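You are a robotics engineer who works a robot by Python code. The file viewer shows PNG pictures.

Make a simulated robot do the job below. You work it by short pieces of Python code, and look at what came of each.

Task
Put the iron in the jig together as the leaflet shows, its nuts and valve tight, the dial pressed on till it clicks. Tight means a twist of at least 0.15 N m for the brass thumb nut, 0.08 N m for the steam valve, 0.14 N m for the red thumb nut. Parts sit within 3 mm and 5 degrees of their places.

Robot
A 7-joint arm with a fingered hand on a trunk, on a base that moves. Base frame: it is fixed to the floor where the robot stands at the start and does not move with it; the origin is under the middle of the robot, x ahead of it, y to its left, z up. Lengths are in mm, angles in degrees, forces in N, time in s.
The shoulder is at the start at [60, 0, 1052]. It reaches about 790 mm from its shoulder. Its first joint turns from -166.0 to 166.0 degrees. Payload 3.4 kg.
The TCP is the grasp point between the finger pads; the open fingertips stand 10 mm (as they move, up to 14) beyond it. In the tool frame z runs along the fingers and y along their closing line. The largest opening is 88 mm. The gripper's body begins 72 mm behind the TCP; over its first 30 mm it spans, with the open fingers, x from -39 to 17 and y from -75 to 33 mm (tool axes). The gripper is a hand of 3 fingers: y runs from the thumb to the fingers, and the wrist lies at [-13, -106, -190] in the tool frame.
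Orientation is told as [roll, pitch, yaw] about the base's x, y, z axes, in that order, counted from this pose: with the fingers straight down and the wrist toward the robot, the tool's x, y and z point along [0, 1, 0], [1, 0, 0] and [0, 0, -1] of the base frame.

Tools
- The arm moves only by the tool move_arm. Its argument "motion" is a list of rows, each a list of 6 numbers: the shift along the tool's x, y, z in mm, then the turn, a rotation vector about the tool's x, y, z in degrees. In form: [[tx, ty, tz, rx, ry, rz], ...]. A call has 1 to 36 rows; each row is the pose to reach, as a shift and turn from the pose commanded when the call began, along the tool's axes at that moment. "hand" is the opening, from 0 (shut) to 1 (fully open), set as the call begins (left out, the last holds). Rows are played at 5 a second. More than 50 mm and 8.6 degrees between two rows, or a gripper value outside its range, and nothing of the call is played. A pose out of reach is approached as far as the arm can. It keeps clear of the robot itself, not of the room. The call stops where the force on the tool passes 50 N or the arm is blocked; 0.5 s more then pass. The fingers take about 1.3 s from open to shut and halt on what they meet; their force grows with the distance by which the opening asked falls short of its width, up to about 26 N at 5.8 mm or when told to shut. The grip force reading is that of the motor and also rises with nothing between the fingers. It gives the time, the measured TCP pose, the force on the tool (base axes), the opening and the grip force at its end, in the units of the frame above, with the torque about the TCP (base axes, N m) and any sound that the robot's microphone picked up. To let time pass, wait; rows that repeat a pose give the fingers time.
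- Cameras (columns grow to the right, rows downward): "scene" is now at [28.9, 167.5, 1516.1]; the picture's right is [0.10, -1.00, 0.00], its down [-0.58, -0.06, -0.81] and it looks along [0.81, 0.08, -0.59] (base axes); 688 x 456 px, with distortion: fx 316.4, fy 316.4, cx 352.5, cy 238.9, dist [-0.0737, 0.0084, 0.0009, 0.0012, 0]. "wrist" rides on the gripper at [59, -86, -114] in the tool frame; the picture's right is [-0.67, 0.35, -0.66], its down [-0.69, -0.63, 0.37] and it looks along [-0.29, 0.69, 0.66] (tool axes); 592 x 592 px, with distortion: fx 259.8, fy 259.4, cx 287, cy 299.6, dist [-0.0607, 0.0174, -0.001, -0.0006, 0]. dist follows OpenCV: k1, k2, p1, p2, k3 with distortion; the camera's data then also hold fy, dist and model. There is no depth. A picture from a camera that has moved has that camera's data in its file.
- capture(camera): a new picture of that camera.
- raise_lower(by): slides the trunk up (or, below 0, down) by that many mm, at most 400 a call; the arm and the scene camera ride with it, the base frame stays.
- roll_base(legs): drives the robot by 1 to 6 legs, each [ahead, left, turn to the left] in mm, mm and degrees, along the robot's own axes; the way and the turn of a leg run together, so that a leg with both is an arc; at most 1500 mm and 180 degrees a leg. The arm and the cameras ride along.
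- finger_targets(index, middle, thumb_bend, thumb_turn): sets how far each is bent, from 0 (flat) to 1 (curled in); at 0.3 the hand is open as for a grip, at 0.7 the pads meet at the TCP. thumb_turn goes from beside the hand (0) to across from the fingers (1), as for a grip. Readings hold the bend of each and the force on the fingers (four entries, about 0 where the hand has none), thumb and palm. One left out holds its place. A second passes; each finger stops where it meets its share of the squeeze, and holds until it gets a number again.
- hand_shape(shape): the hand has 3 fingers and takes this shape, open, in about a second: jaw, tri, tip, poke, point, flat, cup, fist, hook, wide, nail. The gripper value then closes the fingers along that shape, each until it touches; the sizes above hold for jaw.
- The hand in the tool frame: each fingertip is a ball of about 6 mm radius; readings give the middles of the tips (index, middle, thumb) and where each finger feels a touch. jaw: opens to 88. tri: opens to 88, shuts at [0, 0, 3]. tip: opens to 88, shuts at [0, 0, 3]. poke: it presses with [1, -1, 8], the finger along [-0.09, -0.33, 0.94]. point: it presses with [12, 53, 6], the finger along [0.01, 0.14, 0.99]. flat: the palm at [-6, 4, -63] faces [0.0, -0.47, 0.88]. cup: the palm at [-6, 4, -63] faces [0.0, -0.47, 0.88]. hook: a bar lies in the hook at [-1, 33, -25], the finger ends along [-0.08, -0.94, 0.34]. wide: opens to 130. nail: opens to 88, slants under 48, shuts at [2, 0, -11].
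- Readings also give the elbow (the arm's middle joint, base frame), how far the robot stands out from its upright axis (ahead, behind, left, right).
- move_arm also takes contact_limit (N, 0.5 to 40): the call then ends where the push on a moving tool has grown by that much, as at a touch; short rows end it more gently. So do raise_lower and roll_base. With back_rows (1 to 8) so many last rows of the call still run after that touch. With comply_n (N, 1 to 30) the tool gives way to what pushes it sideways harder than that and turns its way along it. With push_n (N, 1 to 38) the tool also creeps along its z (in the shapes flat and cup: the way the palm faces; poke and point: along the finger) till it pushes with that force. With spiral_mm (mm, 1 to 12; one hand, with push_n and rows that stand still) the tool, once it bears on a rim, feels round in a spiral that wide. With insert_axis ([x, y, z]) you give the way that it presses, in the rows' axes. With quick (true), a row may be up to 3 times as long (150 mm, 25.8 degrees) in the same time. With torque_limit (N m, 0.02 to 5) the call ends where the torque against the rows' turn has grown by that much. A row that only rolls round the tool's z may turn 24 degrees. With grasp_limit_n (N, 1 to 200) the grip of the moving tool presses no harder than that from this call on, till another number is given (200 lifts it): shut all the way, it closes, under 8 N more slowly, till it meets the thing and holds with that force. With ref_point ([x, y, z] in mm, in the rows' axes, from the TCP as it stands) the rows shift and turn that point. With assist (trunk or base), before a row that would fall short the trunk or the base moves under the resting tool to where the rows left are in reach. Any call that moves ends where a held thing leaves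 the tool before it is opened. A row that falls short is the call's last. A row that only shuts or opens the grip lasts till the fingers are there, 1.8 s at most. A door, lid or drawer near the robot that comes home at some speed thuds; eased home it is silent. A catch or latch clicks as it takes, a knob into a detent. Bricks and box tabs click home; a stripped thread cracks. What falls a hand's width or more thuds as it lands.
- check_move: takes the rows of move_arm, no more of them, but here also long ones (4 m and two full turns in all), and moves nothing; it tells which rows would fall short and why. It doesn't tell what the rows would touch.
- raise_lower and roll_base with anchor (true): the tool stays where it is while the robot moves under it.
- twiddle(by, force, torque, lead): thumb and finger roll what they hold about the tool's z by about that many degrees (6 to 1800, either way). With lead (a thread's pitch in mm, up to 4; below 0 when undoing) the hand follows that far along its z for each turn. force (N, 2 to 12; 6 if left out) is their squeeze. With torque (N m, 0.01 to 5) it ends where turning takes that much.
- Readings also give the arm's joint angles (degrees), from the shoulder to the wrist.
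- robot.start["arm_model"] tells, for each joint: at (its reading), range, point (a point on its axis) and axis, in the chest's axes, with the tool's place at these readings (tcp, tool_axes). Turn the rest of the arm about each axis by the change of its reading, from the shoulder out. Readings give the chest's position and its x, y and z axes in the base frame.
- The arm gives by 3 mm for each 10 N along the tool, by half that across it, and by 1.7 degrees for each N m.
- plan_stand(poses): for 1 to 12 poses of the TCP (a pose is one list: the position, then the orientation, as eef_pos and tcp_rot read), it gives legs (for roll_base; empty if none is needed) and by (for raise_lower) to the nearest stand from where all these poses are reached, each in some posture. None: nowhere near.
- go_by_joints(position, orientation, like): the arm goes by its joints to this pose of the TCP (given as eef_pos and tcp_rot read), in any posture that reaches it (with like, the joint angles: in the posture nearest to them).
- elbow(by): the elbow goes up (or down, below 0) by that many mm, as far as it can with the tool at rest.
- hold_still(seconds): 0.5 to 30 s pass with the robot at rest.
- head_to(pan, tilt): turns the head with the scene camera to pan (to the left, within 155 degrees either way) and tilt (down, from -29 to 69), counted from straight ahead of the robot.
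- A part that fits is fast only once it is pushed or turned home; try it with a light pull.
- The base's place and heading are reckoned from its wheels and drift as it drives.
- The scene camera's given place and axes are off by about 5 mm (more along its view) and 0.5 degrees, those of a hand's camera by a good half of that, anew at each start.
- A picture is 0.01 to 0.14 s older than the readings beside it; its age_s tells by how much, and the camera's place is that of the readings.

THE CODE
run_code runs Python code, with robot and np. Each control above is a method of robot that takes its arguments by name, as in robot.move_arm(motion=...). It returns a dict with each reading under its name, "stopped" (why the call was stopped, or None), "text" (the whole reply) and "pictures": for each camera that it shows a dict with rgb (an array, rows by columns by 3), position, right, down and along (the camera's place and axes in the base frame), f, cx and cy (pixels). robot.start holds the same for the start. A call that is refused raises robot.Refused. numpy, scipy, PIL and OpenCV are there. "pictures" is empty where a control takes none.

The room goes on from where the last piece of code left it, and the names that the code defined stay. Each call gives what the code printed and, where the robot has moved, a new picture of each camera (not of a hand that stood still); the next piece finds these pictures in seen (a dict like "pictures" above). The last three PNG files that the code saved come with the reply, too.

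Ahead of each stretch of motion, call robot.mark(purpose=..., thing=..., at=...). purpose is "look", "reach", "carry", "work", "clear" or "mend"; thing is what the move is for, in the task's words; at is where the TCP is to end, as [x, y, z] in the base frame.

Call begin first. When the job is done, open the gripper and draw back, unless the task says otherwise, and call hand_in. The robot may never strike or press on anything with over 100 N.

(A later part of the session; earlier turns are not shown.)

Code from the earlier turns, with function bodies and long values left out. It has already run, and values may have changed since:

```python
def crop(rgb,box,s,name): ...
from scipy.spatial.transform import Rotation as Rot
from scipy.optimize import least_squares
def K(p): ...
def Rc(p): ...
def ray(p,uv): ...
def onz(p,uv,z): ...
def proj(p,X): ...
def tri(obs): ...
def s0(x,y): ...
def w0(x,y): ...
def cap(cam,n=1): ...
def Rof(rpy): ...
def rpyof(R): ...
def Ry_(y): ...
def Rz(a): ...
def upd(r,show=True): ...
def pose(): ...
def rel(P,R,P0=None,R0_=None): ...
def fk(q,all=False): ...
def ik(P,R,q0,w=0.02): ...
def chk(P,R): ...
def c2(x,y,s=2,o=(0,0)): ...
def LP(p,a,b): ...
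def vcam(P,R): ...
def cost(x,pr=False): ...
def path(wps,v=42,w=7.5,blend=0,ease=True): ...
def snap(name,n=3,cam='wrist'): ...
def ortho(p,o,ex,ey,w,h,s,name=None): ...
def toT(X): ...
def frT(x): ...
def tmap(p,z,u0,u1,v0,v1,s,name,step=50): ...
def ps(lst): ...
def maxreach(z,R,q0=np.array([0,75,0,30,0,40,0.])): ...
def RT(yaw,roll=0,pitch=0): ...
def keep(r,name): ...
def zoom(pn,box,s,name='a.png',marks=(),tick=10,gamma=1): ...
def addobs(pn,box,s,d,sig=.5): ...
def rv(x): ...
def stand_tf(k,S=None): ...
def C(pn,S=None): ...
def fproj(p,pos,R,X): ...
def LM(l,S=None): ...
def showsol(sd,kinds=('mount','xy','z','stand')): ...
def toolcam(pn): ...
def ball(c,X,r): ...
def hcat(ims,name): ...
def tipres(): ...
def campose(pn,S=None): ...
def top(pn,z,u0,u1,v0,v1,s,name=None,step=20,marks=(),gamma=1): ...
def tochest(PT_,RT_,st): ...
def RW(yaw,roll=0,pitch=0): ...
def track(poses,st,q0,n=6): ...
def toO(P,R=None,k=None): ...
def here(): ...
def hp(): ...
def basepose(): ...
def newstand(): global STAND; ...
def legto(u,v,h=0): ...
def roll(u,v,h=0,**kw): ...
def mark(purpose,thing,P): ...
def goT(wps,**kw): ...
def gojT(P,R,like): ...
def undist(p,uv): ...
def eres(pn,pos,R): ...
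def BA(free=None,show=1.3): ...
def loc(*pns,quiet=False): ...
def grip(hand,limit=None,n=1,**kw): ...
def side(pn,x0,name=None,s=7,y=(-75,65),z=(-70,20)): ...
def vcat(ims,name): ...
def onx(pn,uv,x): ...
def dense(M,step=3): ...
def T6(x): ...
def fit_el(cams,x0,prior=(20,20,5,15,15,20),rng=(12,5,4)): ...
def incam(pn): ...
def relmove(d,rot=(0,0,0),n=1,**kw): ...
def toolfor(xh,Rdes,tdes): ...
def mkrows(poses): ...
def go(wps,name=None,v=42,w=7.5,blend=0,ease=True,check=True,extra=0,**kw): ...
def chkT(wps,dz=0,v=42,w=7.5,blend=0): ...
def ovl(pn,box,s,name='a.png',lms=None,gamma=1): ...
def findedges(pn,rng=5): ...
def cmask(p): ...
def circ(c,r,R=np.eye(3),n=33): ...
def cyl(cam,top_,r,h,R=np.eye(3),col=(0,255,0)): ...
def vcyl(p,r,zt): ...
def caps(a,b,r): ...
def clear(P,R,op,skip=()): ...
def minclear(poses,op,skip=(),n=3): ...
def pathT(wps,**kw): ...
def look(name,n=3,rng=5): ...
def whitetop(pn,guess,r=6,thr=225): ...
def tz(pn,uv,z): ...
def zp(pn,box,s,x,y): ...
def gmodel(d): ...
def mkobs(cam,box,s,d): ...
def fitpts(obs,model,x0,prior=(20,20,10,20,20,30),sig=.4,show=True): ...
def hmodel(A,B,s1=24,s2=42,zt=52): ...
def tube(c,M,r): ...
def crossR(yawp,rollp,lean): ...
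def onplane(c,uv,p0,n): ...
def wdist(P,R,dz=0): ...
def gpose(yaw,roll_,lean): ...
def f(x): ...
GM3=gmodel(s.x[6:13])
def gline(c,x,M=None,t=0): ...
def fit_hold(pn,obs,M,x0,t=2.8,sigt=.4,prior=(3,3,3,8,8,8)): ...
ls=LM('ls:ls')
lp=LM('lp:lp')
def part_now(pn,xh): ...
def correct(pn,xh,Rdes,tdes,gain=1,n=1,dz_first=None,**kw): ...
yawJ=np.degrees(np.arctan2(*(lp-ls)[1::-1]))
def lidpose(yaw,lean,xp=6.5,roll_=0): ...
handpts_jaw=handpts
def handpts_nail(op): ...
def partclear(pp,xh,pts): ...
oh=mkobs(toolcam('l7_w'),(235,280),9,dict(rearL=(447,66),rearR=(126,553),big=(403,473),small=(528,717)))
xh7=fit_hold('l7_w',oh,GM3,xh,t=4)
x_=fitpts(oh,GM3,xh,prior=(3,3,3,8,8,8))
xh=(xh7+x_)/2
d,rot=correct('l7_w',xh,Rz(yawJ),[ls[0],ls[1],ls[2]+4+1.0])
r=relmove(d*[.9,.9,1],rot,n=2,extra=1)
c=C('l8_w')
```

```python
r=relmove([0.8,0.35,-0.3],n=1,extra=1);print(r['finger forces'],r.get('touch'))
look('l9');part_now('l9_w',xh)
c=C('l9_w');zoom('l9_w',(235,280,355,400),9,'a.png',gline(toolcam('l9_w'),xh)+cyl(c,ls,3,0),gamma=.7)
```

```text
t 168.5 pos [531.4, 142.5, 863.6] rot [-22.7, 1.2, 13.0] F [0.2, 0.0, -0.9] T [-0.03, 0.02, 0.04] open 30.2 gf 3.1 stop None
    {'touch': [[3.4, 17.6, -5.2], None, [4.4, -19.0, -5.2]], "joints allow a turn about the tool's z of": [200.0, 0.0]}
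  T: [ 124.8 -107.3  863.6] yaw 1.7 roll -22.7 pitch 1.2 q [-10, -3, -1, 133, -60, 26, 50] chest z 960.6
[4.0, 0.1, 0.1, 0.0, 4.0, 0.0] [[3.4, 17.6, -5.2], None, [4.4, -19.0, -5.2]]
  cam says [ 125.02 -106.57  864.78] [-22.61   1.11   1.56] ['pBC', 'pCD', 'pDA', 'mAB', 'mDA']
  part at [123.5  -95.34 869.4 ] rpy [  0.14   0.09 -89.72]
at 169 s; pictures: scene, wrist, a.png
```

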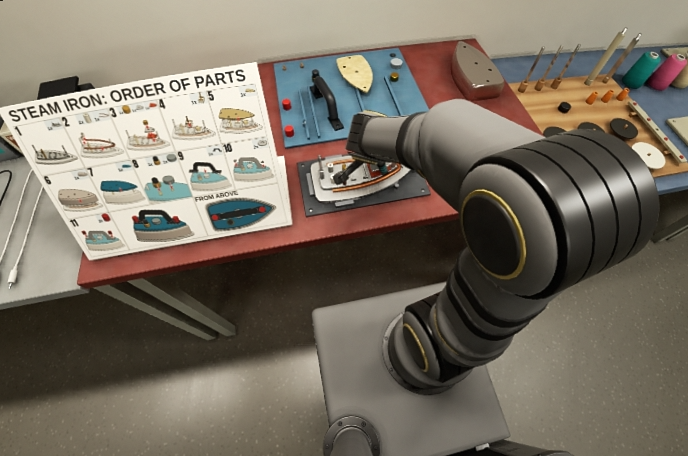

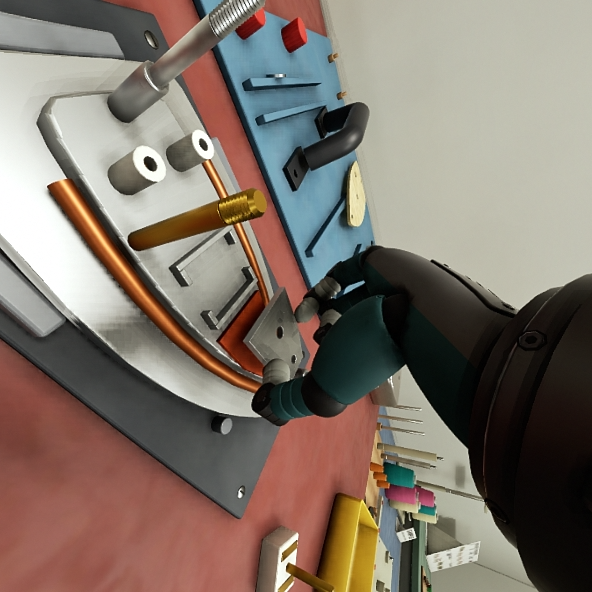

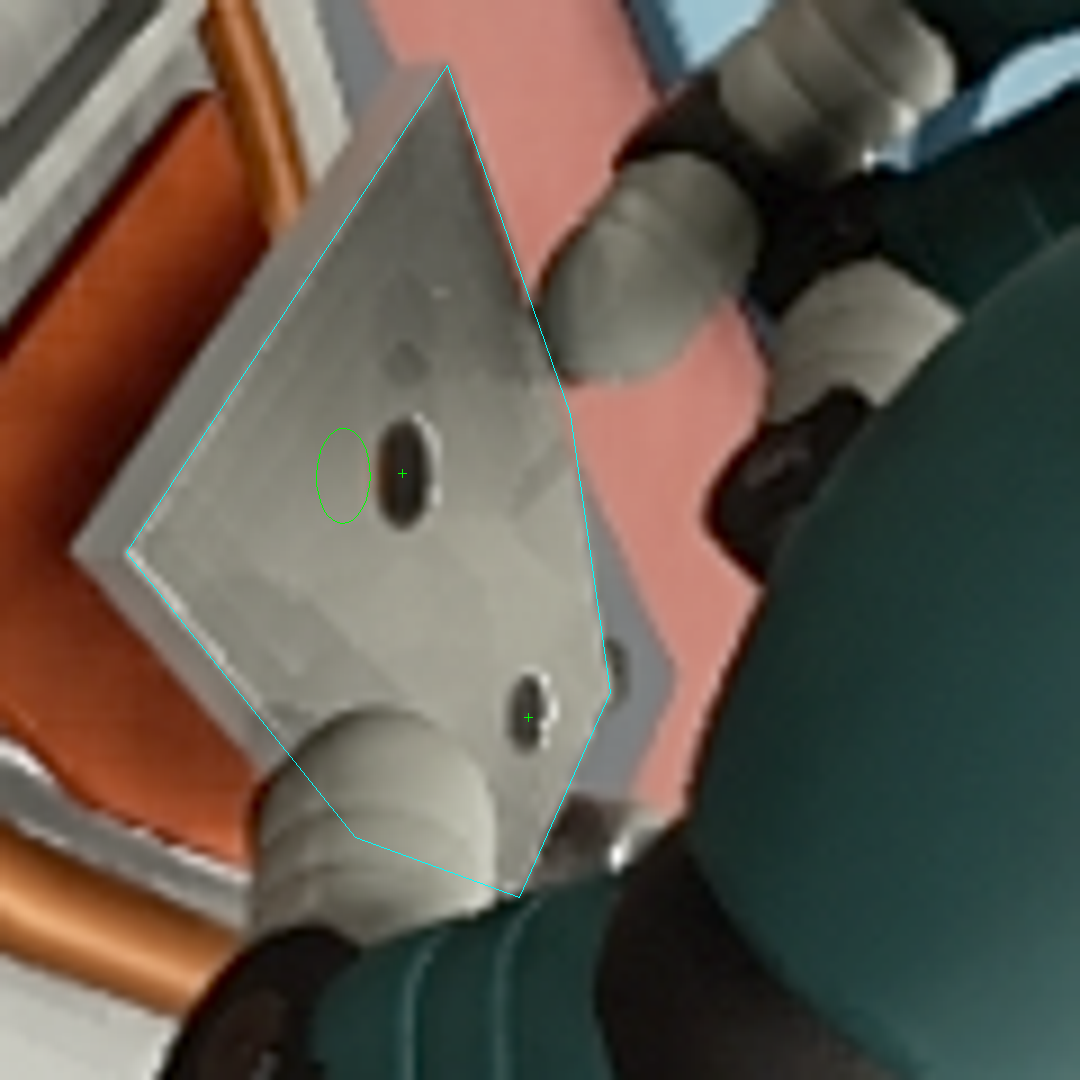

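```python
r=relmove([0.05,-0.25,-5.5],n=5,extra=1,contact_limit=1.5);print(r['finger forces'],r.get('touch'))
look('l10');part_now('l10_w',xh)
c=C('l10_w');zoom('l10_w',(235,280,355,400),9,'a.png',gline(toolcam('l10_w'),xh)+cyl(c,lp,2,5),gamma=.7)
```

```text
t 169.9 pos [531.7, 143.0, 860.7] rot [-22.7, 1.2, 12.9] F [-0.8, -0.3, -0.7] T [0.01, -0.02, -0.02] open 30.2 gf 3.2 stop None
    {'touch': [[2.9, 18.4, -5.9], None, [5.3, -20.3, -4.6]], "joints allow a turn about the tool's z of": [200.0, 0.0]}
  T: [ 125.2 -106.8  860.7] yaw 1.6 roll -22.7 pitch 1.2 q [-10, -2, -1, 133, -62, 26, 52] chest z 960.6
[3.7, 0.0, 0.0, 0.1, 4.4, 0.1] [[2.9, 18.4, -5.9], None, [5.3, -20.3, -4.6]]
  cam says [ 125.89 -106.52  859.96] [-22.63   1.15   1.52] ['pBC', 'pCD', 'pDA', 'mAB', 'mDA']
  part at [124.38 -95.28 864.58] rpy [  0.1    0.07 -89.76]
at 170 s; pictures: scene, wrist, a.png
```

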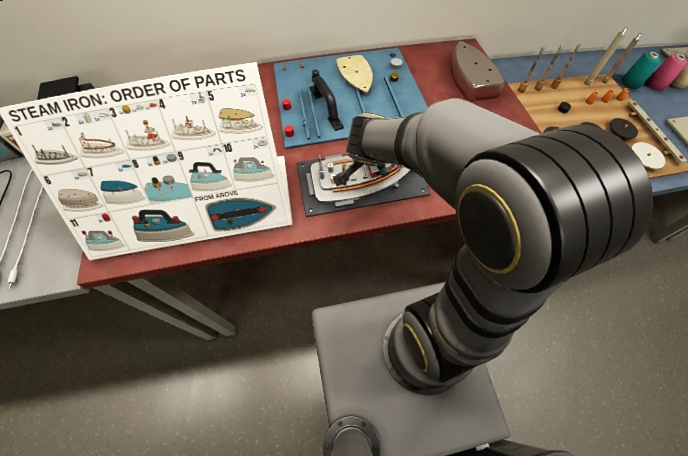

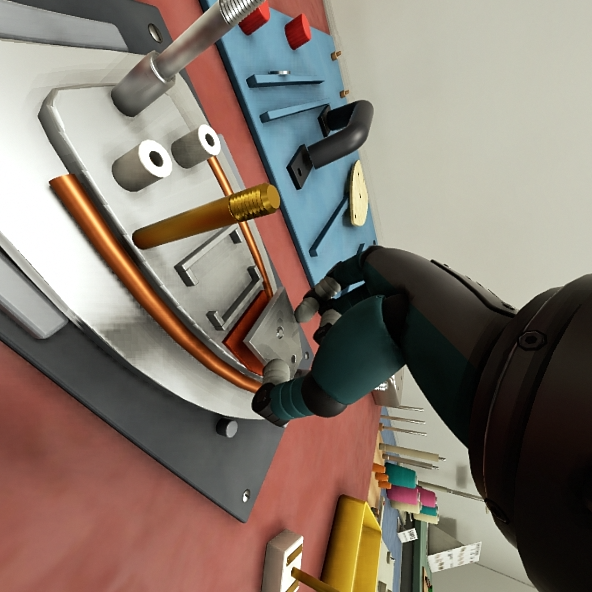

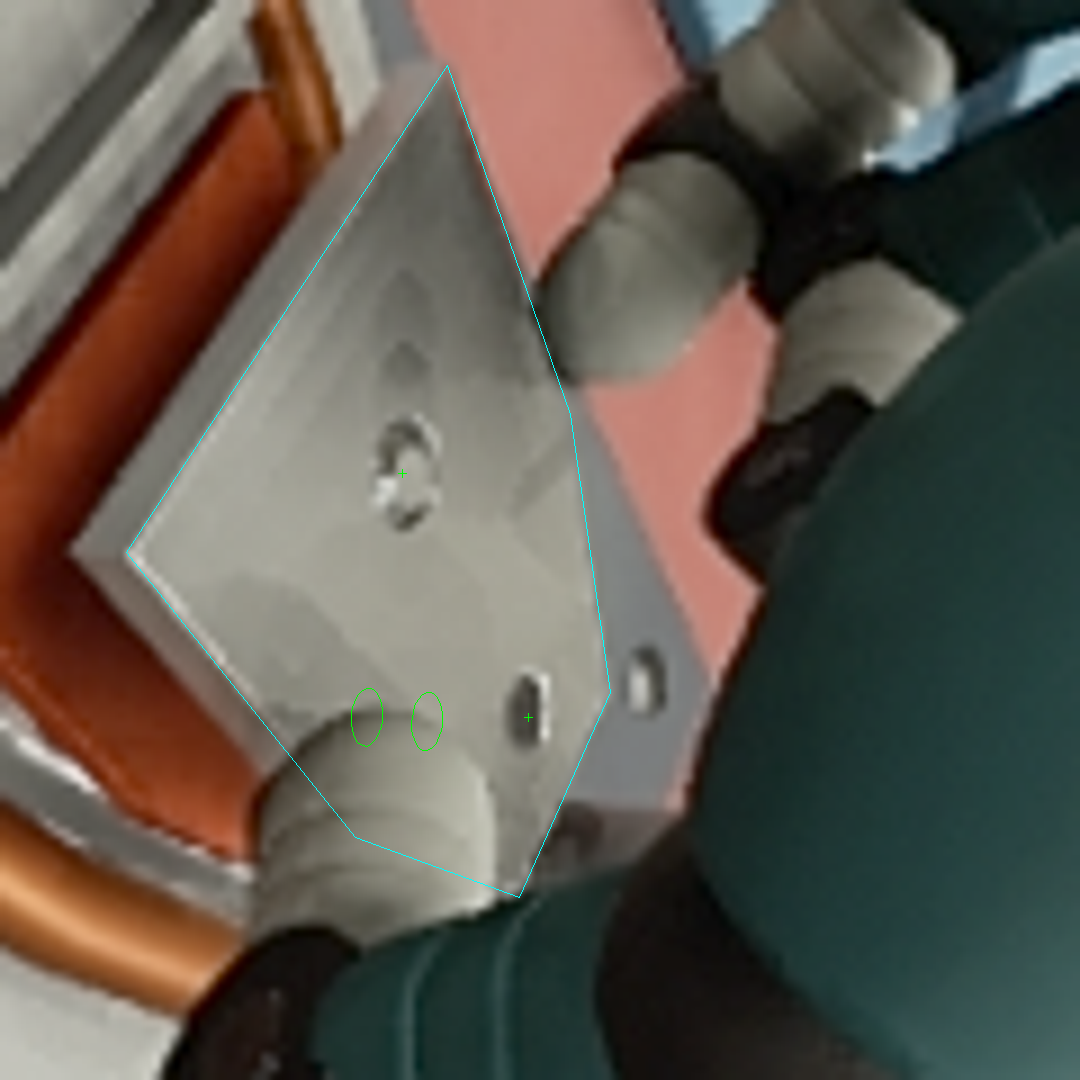

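```python
r=relmove([-0.7,-0.2,-9.2],n=6,extra=1,contact_limit=2);print(r['finger forces'],r.get('touch'))
look('l11');part_now('l11_w',xh)
c=C('l11_w');zoom('l11_w',(235,280,355,400),9,'a.png',gline(toolcam('l11_w'),xh),gamma=.7)
```

```text
t 171.6 pos [531.8, 141.1, 849.7] rot [-22.7, 1.2, 13.0] F [0.5, 0.5, -0.1] T [-0.01, 0.05, 0.01] open 30.2 gf 2.9 stop None
    {'touch': [[3.5, 18.0, -4.7], None, [4.1, -20.5, -5.8]], "joints allow a turn about the tool's z of": [200.0, 0.0]}
  T: [ 124.9 -108.7  849.7] yaw 1.7 roll -22.7 pitch 1.2 q [-10, 0, -1, 134, -66, 25, 57] chest z 960.7
[4.0, 0.0, 0.0, 0.0, 4.4, 0.0] [[3.5, 18.0, -4.7], None, [4.1, -20.5, -5.8]]
  cam says [ 125.3  -106.97  849.75] [-22.55   1.05   1.64] ['pBC', 'pCD', 'pDA', 'mAB', 'mDA']
  part at [123.77 -95.75 854.38] rpy [  0.2    0.16 -89.64]
at 172 s; pictures: scene, wrist, a.png
```

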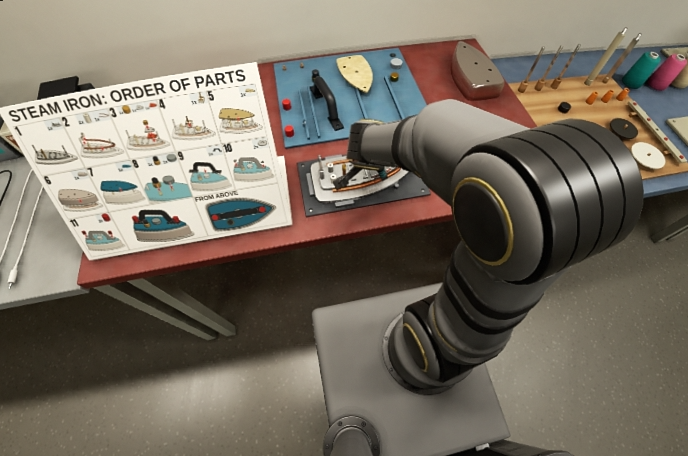

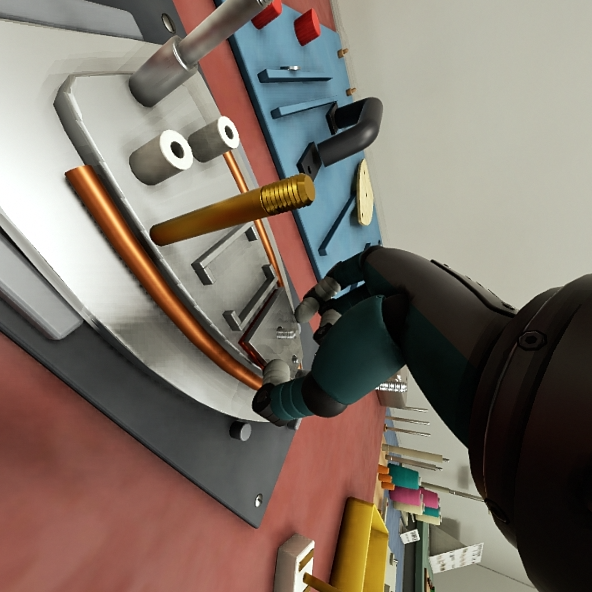

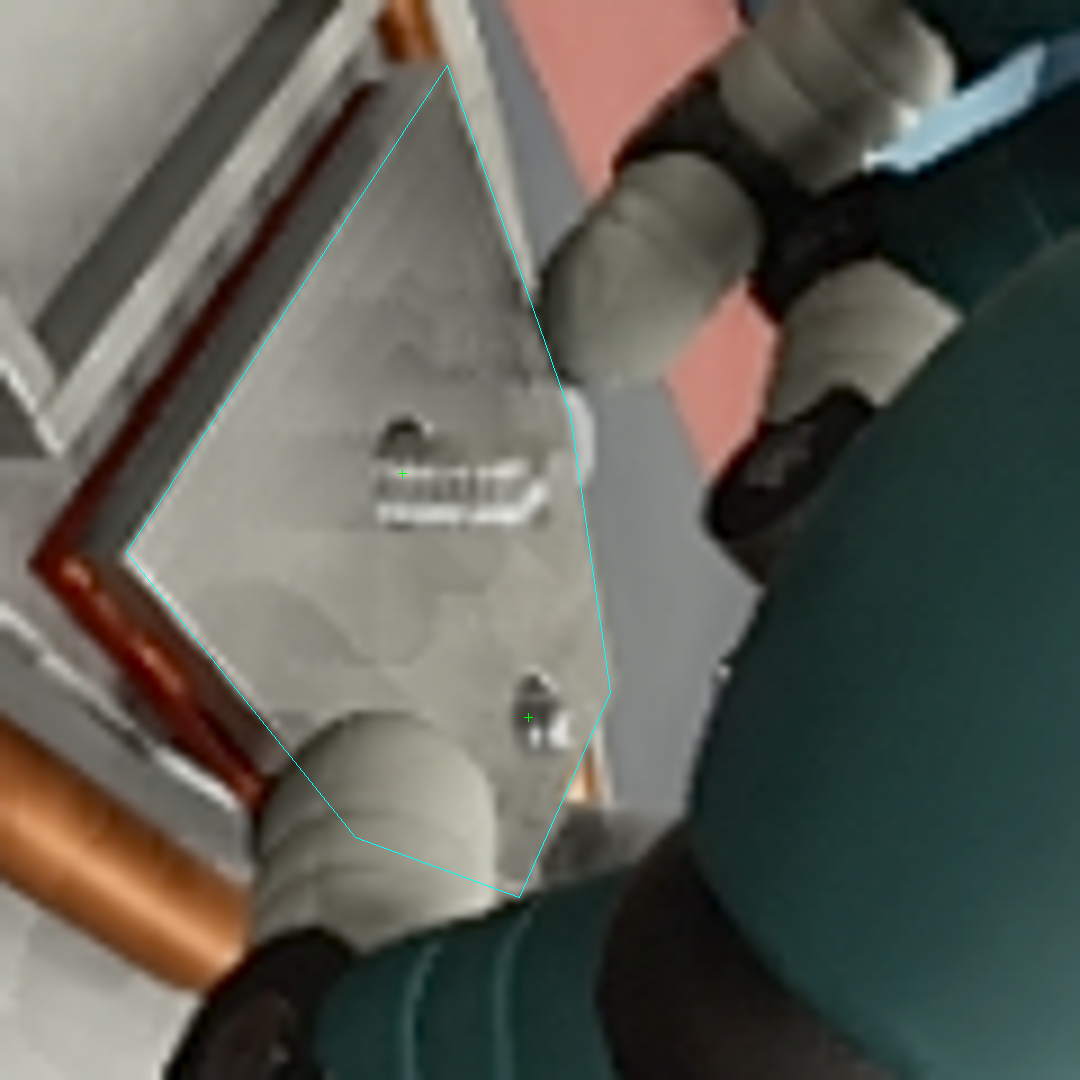

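```python
mark('clear','steel lid',[160,-100,930])
r=grip(0.5,n=2)
P0,R0_=here()
wps=[(P0+[0,4,22],R0_),(P0+[22,14,62],RW(4,-14,0)),(np.array([200,-110,940.]),RW(8,0,0))]
print(minclear(pathT(wps,blend=.5,v=30),44))
r=goT(wps,v=30,blend=.5)
look('n0');snap('n0',cam='scene')
zoom('n0_w',(0,0,592,592),2,'a.png')
hcat([zoom('l6_w',(240,500,340,592),7,None),zoom('g8_w',(240,500,340,592),7,None)],'b.png')
```

```text
t 173.0 pos [531.9, 141.1, 849.5] rot [-22.7, 1.2, 13.0] F [0.0, 0.1, 0.5] T [0.01, 0.01, 0.01] open 43.4 gf 0.1 stop None
    {'mean force': [-0.25, 0.17, 0.4], "joints allow a turn about the tool's z of": [200.0, 0.0]}
  tips [[-0.3, 28.2, -11.2], [-7.5, -3.4, -39.8], [1.1, -29.2, -11.2]] ff [0.0, 0.0, 0.1, 0.1, 0.0, 0.1]
[('ls', 18.8), ('fs', 24.0), ('lp', 25.5)]
t 174.8 pos [608.8, 155.3, 940.1] rot [0.2, 0.2, 19.4] F [0.7, -0.3, 0.8] T [0.01, 0.0, 0.02] open 43.5 gf 0.0 stop None
    {"joints allow a turn about the tool's z of": [10.0, -110.0]}
  T: [ 203.2 -109.9  940.1] yaw 8.1 roll 0.2 pitch 0.2 q [-8, 5, -15, 108, 19, 33, -28] chest z 960.6
  cam says [ 202.45 -108.28  939.1 ] [0.17 0.24 8.18] ['pAB', 'pBC', 'pCD', 'mAB', 'mCD', 'mDA']
at 175 s; pictures: scene, wrist, a.png, b.png
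```

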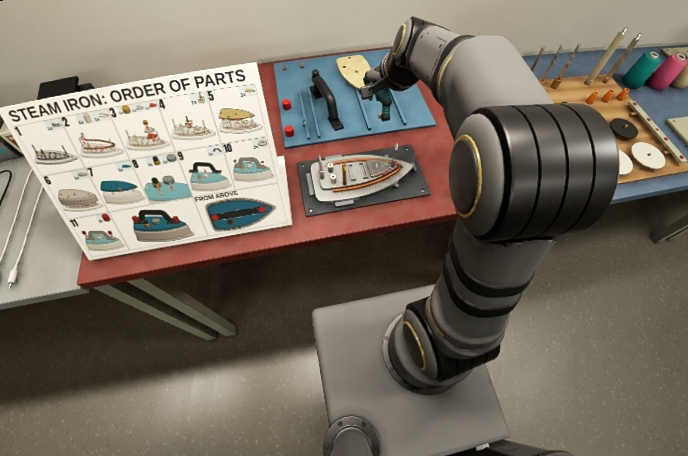

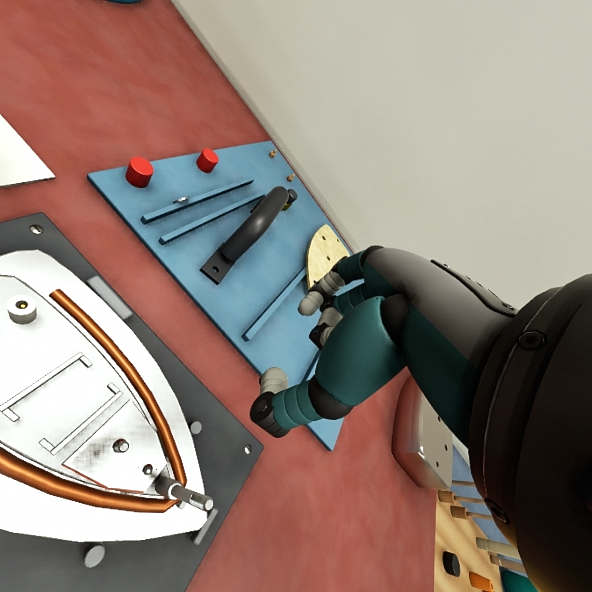

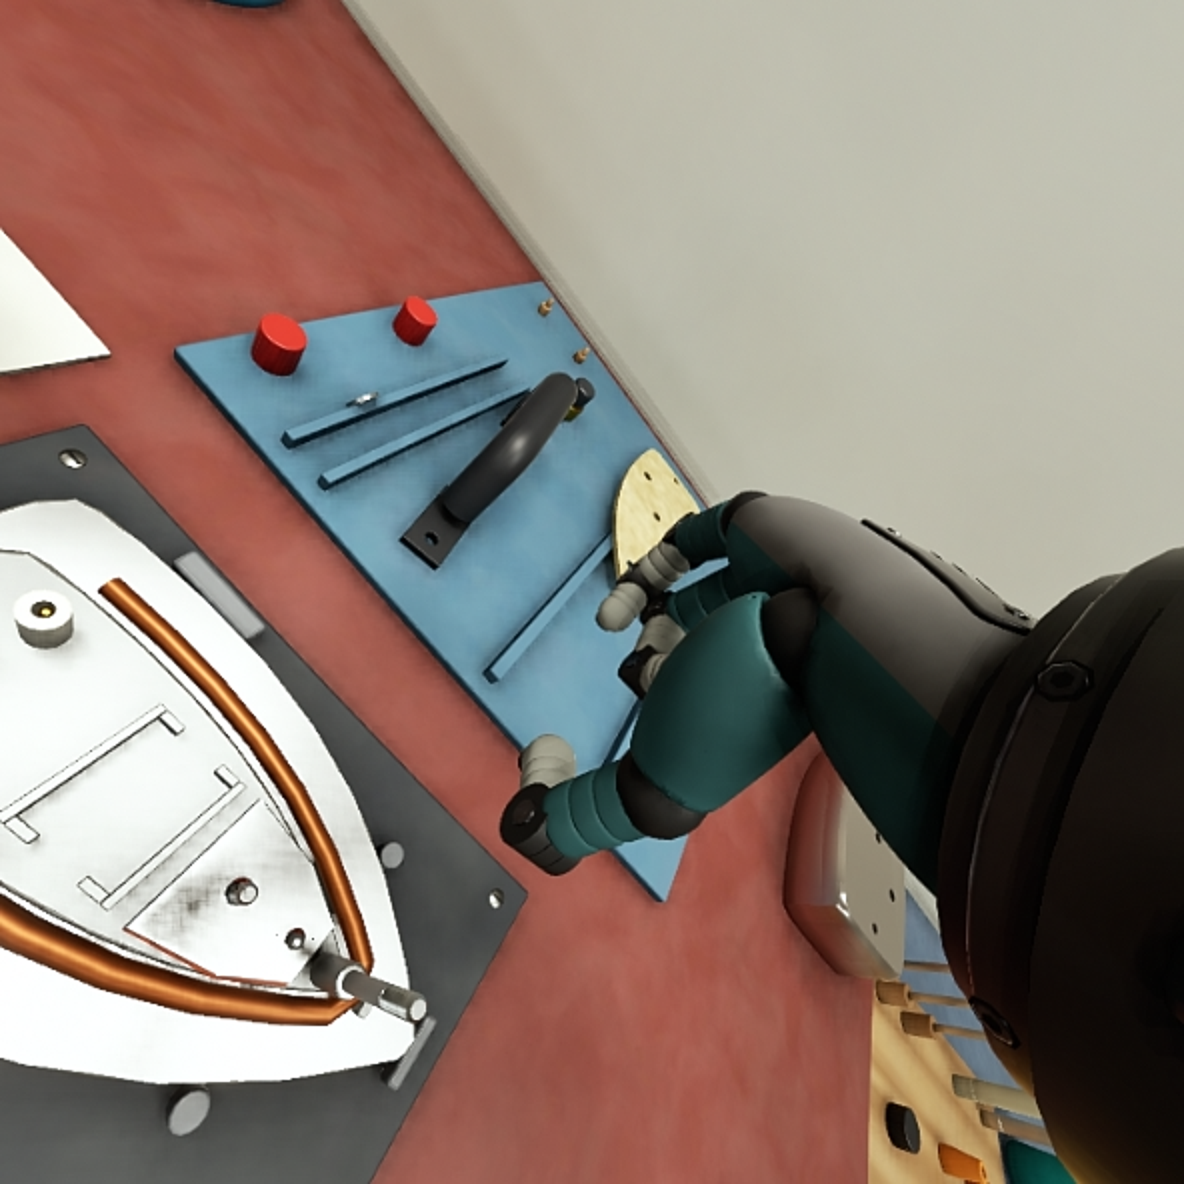

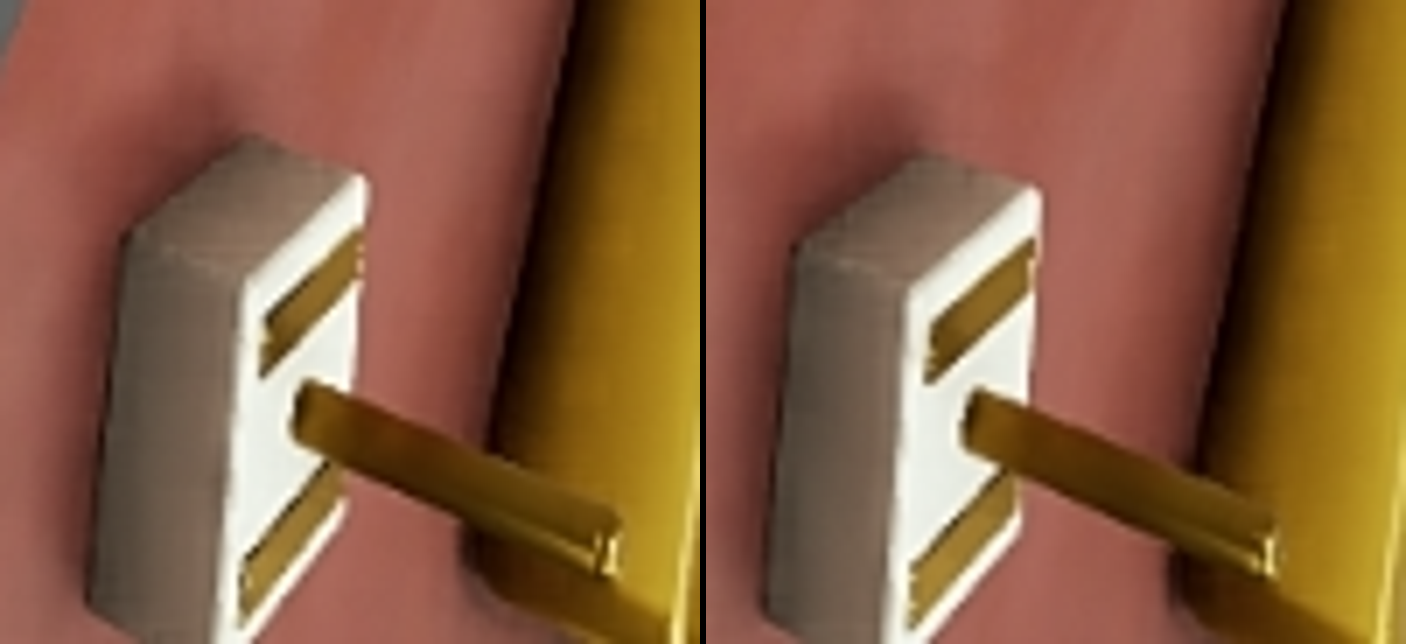

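```python
zoom('leaf_w',(0,0,592,592),2,'a.png')
c=C('l6_w');bx=(240,500)
A_=onz(c,c2(130,232,7,bx),822.3);B_=onz(c,c2(250,135,7,bx),822.3);C_=onz(c,c2(88,607,7,bx),822.3)
print(A_.round(1),B_.round(1),C_.round(1),np.linalg.norm(A_-B_),np.linalg.norm(A_-C_))
for z in (832,834,836,838): print(z,onz(c,c2(243,283,7,bx),z).round(1),onz(c,c2(366,178,7,bx),z).round(1),onz(c,c2(345,515,7,bx),z).round(1),'shaft',onz(c,c2(303,412,7,bx),z).round(1))
for z in (872,874,876,878): print(z,onz(c,c2(612,550,7,bx),z).round(1))
hcat([zoom('g2_s',(475,215,515,255),14,None),zoom('l3_s',(462,215,502,255),14,None)],'b.png')
```

```text
[  48.6 -247.6  822.3] [  63.6 -270.9  822.3] [  19.2 -265.5  822.3] 27.702455785087583 34.444243332118354
832 [  49.1 -259.6  832. ] [  65.6 -287.6  832. ] [  35.1 -308.7  832. ] shaft [  41.7 -286.9  832. ]
834 [  48.8 -255.1  834. ] [  65.  -282.7  834. ] [  35.  -303.3  834. ] shaft [  41.5 -281.9  834. ]
836 [  48.5 -250.6  836. ] [  64.4 -277.7  836. ] [  35. -298.  836.] shaft [  41.4 -276.9  836. ]
838 [  48.2 -246.1  838. ] [  63.8 -272.7  838. ] [  34.9 -292.6  838. ] shaft [  41.2 -272.   838. ]
872 [  41.6 -284.   872. ]
874 [  41.4 -276.5  874. ]
876 [  41.1 -268.9  876. ]
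878 [  40.9 -261.4  878. ]
Traceback (most recent call last):
  File "code137", line 7, in <module>
    hcat([zoom('g2_s',(475,215,515,255),14,None),zoom('l3_s',(462,215,502,255),14,None)],'b.png')
          ~~~~^^^^^^^^^^^^^^^^^^^^^^^^^^^^^^^^^^
  File "code17", line 12, in zoom
    p=PICS[pn] if isinstance(pn,str) else pn
      ~~~~^^^^
KeyError: 'g2_s'
at 175 s; pictures: a.png
```

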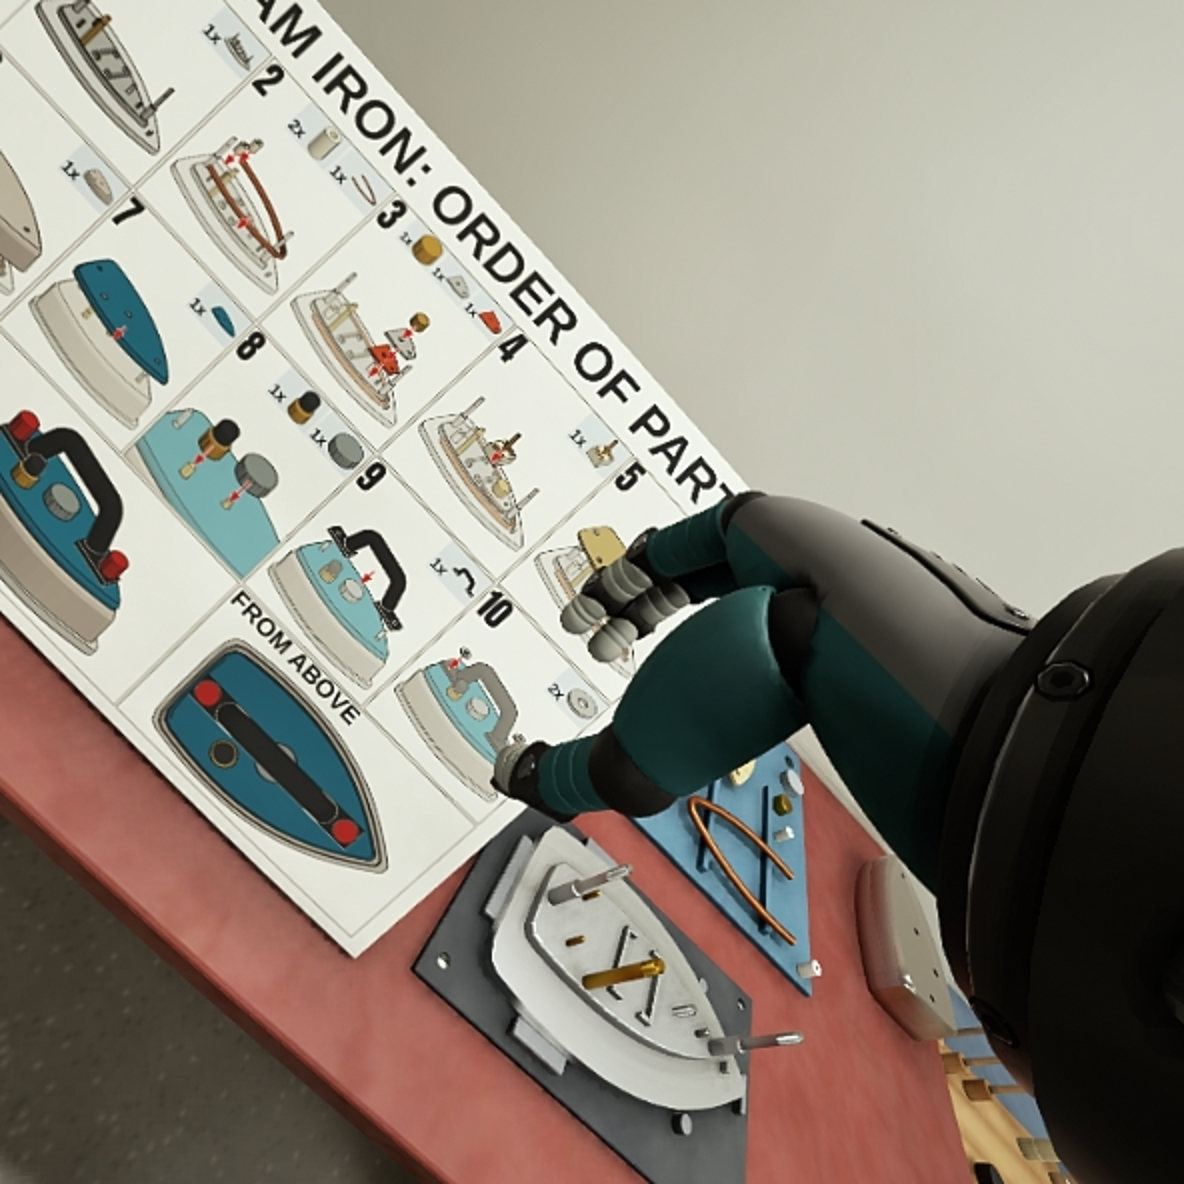

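```python
mark('reach','brass thumb nut',[439,-228,839.5])
r=upd(robot.hand_shape(shape='tip'));print(r['fingertips'])
r=roll(-274,-96,0)
snap('n1');snap('n1',cam='scene');loc('n1_w','n1_s');print(basepose());hp()
for y in (-12,-5,0,10): print(y,round(wdist(np.array([439,-228,839.5]),RW(y)),1),round(wdist(np.array([123.5,-95.6,866]),RW(y)),1),round(wdist(np.array([123.5,-54.6,858]),RW(y)),1))
print(chkT([(np.array([430,-225,890.]),RW(-8)),(np.array([439,-228,839.5]),RW(-8))]))
print(chkT([(np.array([123.5,-95.6,900.]),RW(0)),(np.array([123.5,-95.6,862]),RW(0))]))
```

```text
t 175.7 pos [608.9, 155.4, 940.2] rot [0.2, 0.1, 19.4] F [-0.3, -1.1, 0.4] T [-0.01, 0.02, 0.01] open 76.9 gf 0.0 stop None
[[-0.5, 49.2, 2.0], [-8.4, -2.6, -38.9], [0.7, -49.2, 2.5]]
t 177.0 pos [648.2, 166.0, 938.4] rot [0.2, 0.1, 19.6] F [-0.6, -0.9, 0.5] T [0.02, 0.04, 0.0] open 77.2 gf 0.0 stop None
  base [-274.4  -98.1    0.1]
  T: [ 244.  -107.1  938.4] yaw 8.3 roll 0.2 pitch 0.1 q [-8, 5, -15, 108, 19, 33, -28] chest z 960.7
loc [('n1_w', ['pBC', 'pCD', 'mAB', 'mCD', 'mDA'], array([-0.08,  0.02,  0.53, -0.03, -0.05,  0.01])), ('n1_s', ['pAB', 'pBC', 'pCD', 'pDA', 'mAB', 'mCD', 'mDA'], array([ 0.2 , -0.05, -0.05, -0.  , -0.02, -0.03]))] [(('stand', 6), array([-3.21,  1.54, -0.35]), array([0.51, 1.02, 0.09]))]
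(np.float64(-275.50284420017135), np.float64(-97.76165551015958), np.float64(0.14933871263743015))
  T: [ 242.9 -106.3  938.4] yaw 8.3 roll 0.2 pitch 0.1 q [-8, 5, -15, 108, 19, 33, -28] chest z 960.7
-12 565.5 251.6 253.9
-5 568.1 251.1 251.2
0 571.1 252.0 250.6
10 579.6 257.0 252.7
every row is in reach
every row is in reach
at 180 s; pictures: scene, wrist
```

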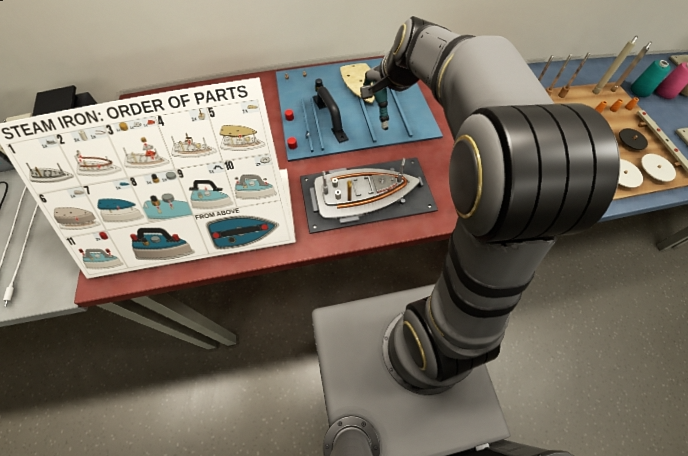

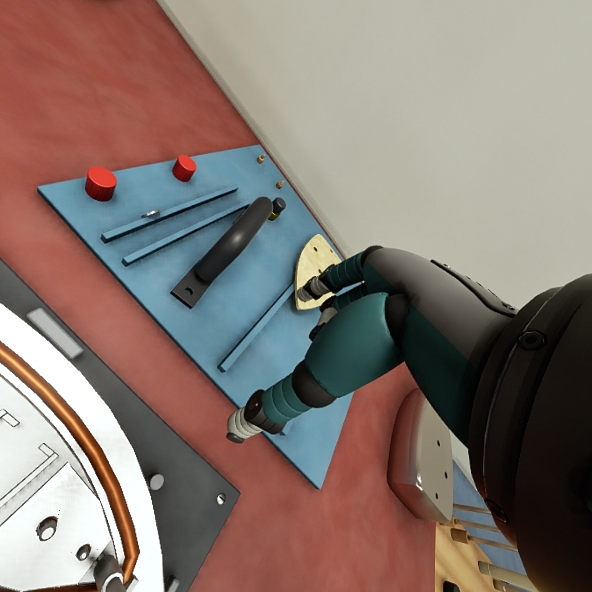

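```python
handpts=handpts_jaw
Rn=RW(-8)
r=goT([(np.array([420,-222,895.]),Rn),(np.array([437,-228,860.]),Rn)],blend=.7,hand=0.5,extra=1);print(r['fingertips'])
look('n2');c=C('n2_w')
zoom('n2_w',(215,280,335,400),9,'a.png',cyl(c,[439,-228,843],11,14.8),gamma=.8)
```

```text
t 184.2 pos [864.3, 86.0, 858.4] rot [0.1, 0.1, 3.5] F [-0.5, -0.9, -0.7] T [-0.02, -0.04, 0.0] open 43.7 gf 0.2 stop None
    {"joints allow a turn about the tool's z of": [30.0, -10.0]}
  T: [ 439.2 -226.9  858.4] yaw -7.8 roll 0.1 pitch 0.1 q [8, 64, -19, 32, 25, 49, -13] chest z 960.7
[[-0.1, 27.0, 4.6], [-8.4, -2.6, -38.9], [-0.7, -29.0, 3.5]]
  cam says [ 439.31 -226.57  859.06] [ 0.07  0.04 -7.83] ['mBC', 'mCD']
at 184 s; pictures: scene, wrist, a.png
```

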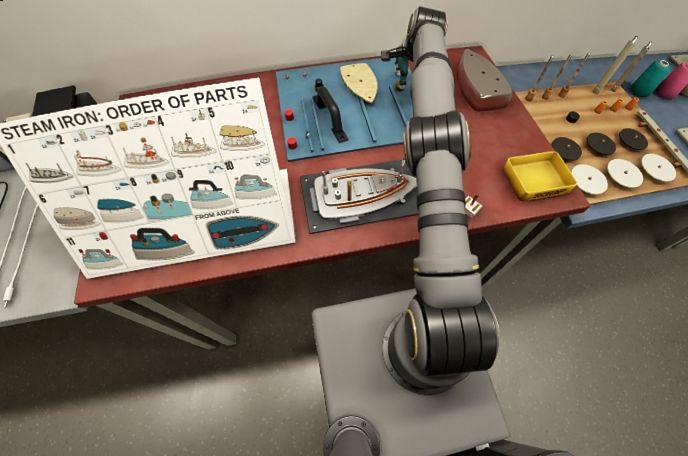

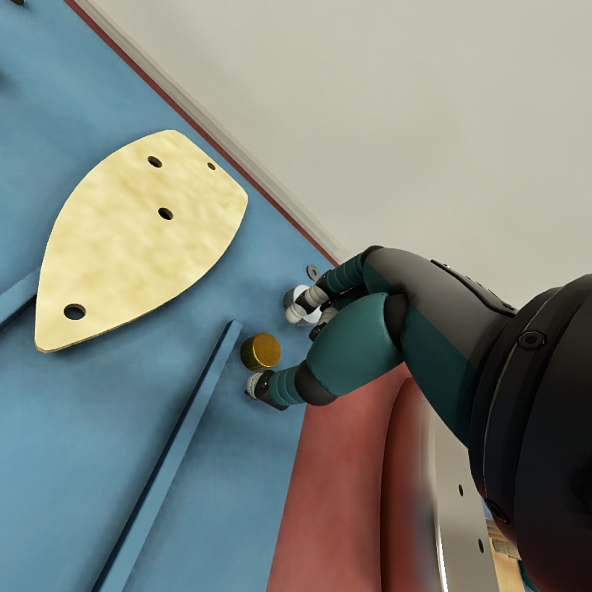

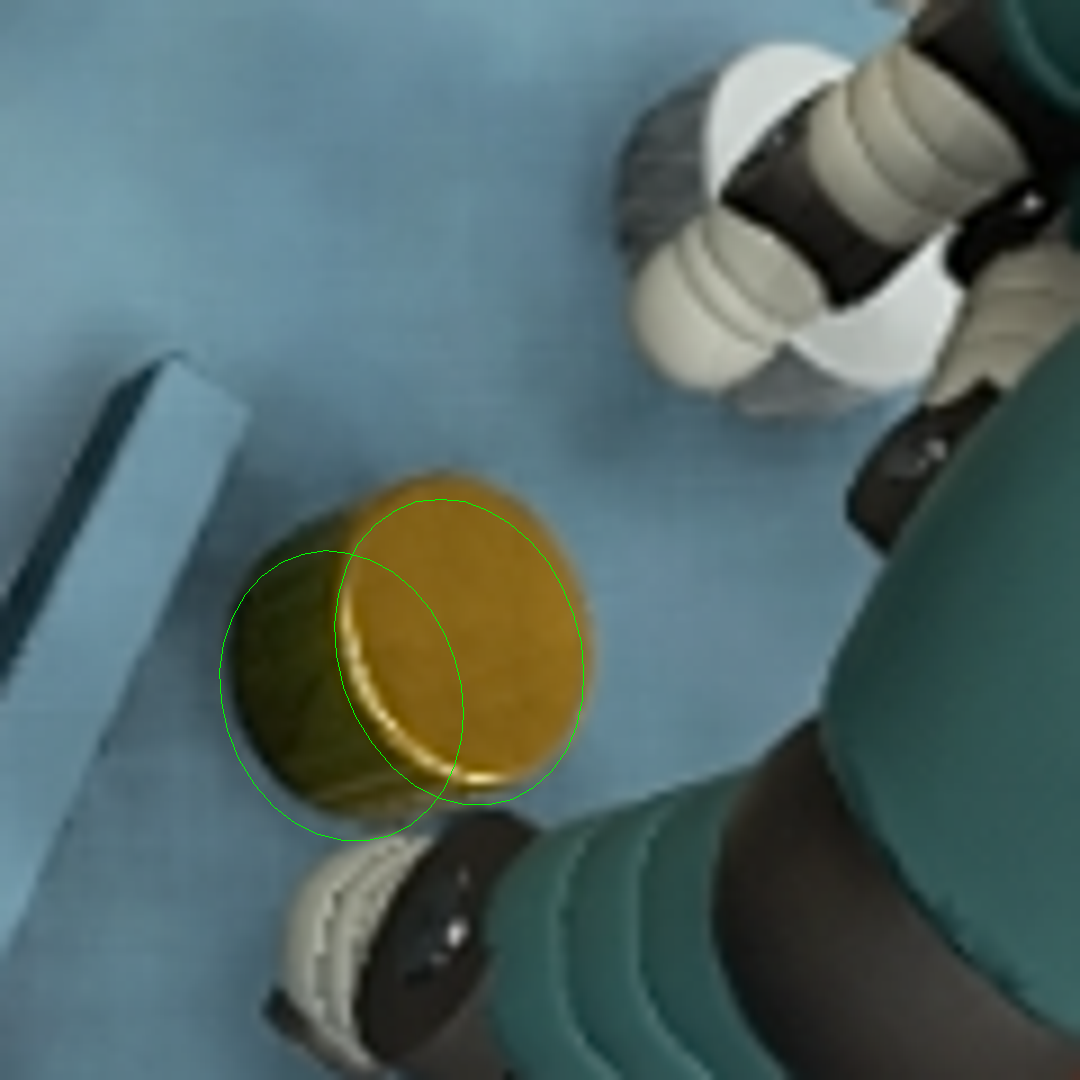

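```python
def fitcyl(c,box,s,topp,botp,x0,prior,show=True):
    """x=[cx,cy,zbottom,r,h,tiltx,tilty] in camera c's frame, axis = up (+z) or given by zsign"""
    x0=np.array(x0,float)
    def geo(x):
        Rr=Rot.from_rotvec([x[5],x[6],0],degrees=True).as_matrix();b=np.array(x[:3]);return Rr,b,b+Rr[:,2]*x[4]
    def f(x):
        Rr,b,t=geo(x);e=[]
        for cen,pts in((t,topp),(b,botp)):
            if len(pts)==0: continue
            q=proj(c,circ(cen,x[3],Rr,361))
            for p in pts:
                p=np.array(c2(p[0],p[1],s,box));i=np.argmin(np.linalg.norm(q[:-1]-p,axis=1));tv=q[i+1]-q[i-1 if i else -2];n=np.array([tv[1],-tv[0]])/np.linalg.norm(tv);e.append((p-q[i])@n/.35)
        return np.r_[e,(x-x0)/np.array(prior)]
    sol=least_squares(f,x0,diff_step=None,loss='soft_l1');x=sol.x
    if show: print('cyl',x.round(2),'rms %.2f'%(.35*np.sqrt(np.mean(sol.fun[:-7]**2))),'sd',np.sqrt(np.diag(np.linalg.inv(sol.jac.T@sol.jac))).round(2))
    Rr,b,t=geo(x);return x,[(proj(c,circ(t,x[3],Rr)),(0,255,0),'l'),(proj(c,circ(b,x[3],Rr)),(0,255,255),'l')]
xn,mk=fitcyl(c,(215,280),9,[(445,470),(520,505),(580,580),(595,645),(575,735),(520,785),(470,790),(400,745),(350,670),(336,590),(375,495)],[(232,660),(245,590),(262,752),(310,803),(365,822)],[440,-228,828.2,11,15,0,0],[5,5,.3,2,3,.1,.1])
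zoom('n2_w',(215,280,335,400),9,'a.png',mk,gamma=.8)
```

```text
cyl [ 441.64 -228.62  828.2    11.64   13.5     0.      0.01] rms 0.26 sd [0.25 0.23 0.3  0.12 0.34 0.1  0.1 ]
at 184 s; pictures: a.png
```

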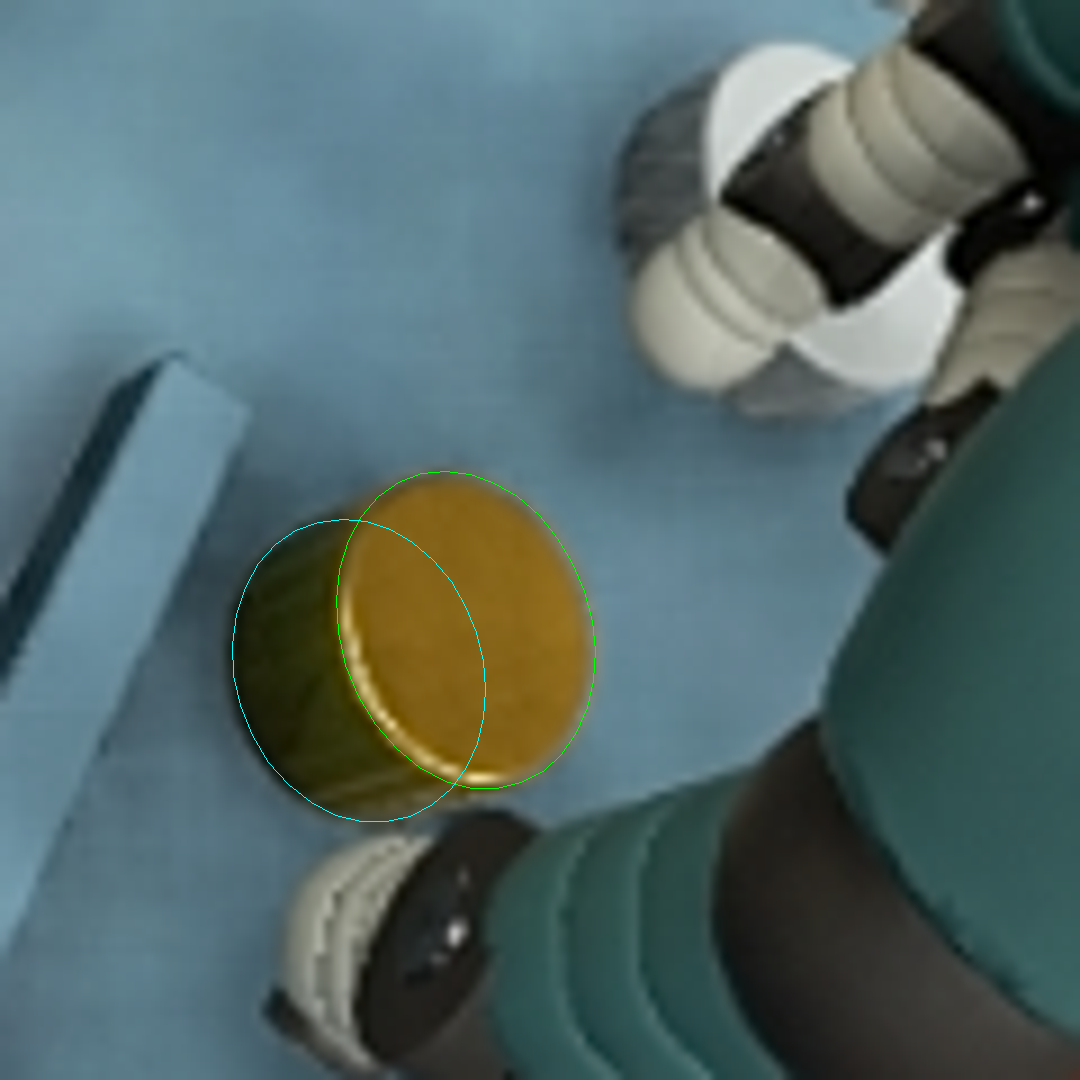

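```python
Pt,Rt=incam('n2_w');Pn_=np.array([441.6,-228.6,840.3])-Rt@np.array([-0.3,-0.5,0])
d=Pn_-Pt;print(d.round(2))
r=relmove(d,n=3,extra=1,contact_limit=2);print(r.get('touch'))
look('n3');c=C('n3_w')
zoom('n3_w',(235,280,355,400),9,'a.png',cyl(c,[441.6,-228.6,841.7],11.6,13.5),gamma=.8)
```

```text
[  2.82  -1.8  -18.76]
t 185.5 pos [868.2, 83.9, 841.0] rot [0.2, 0.0, 3.5] F [-0.7, 0.0, -0.4] T [0.05, -0.02, -0.03] open 43.7 gf 0.1 stop None
    {"joints allow a turn about the tool's z of": [30.0, -10.0]}
  T: [ 442.7 -229.7  841. ] yaw -7.8 roll 0.2 pitch 0.0 q [8, 67, -18, 31, 25, 47, -14] chest z 960.7
None
  cam says [ 442.47 -229.05  841.37] [ 0.08  0.01 -7.84] ['mBC', 'mCD']
at 185 s; pictures: scene, wrist, a.png
```

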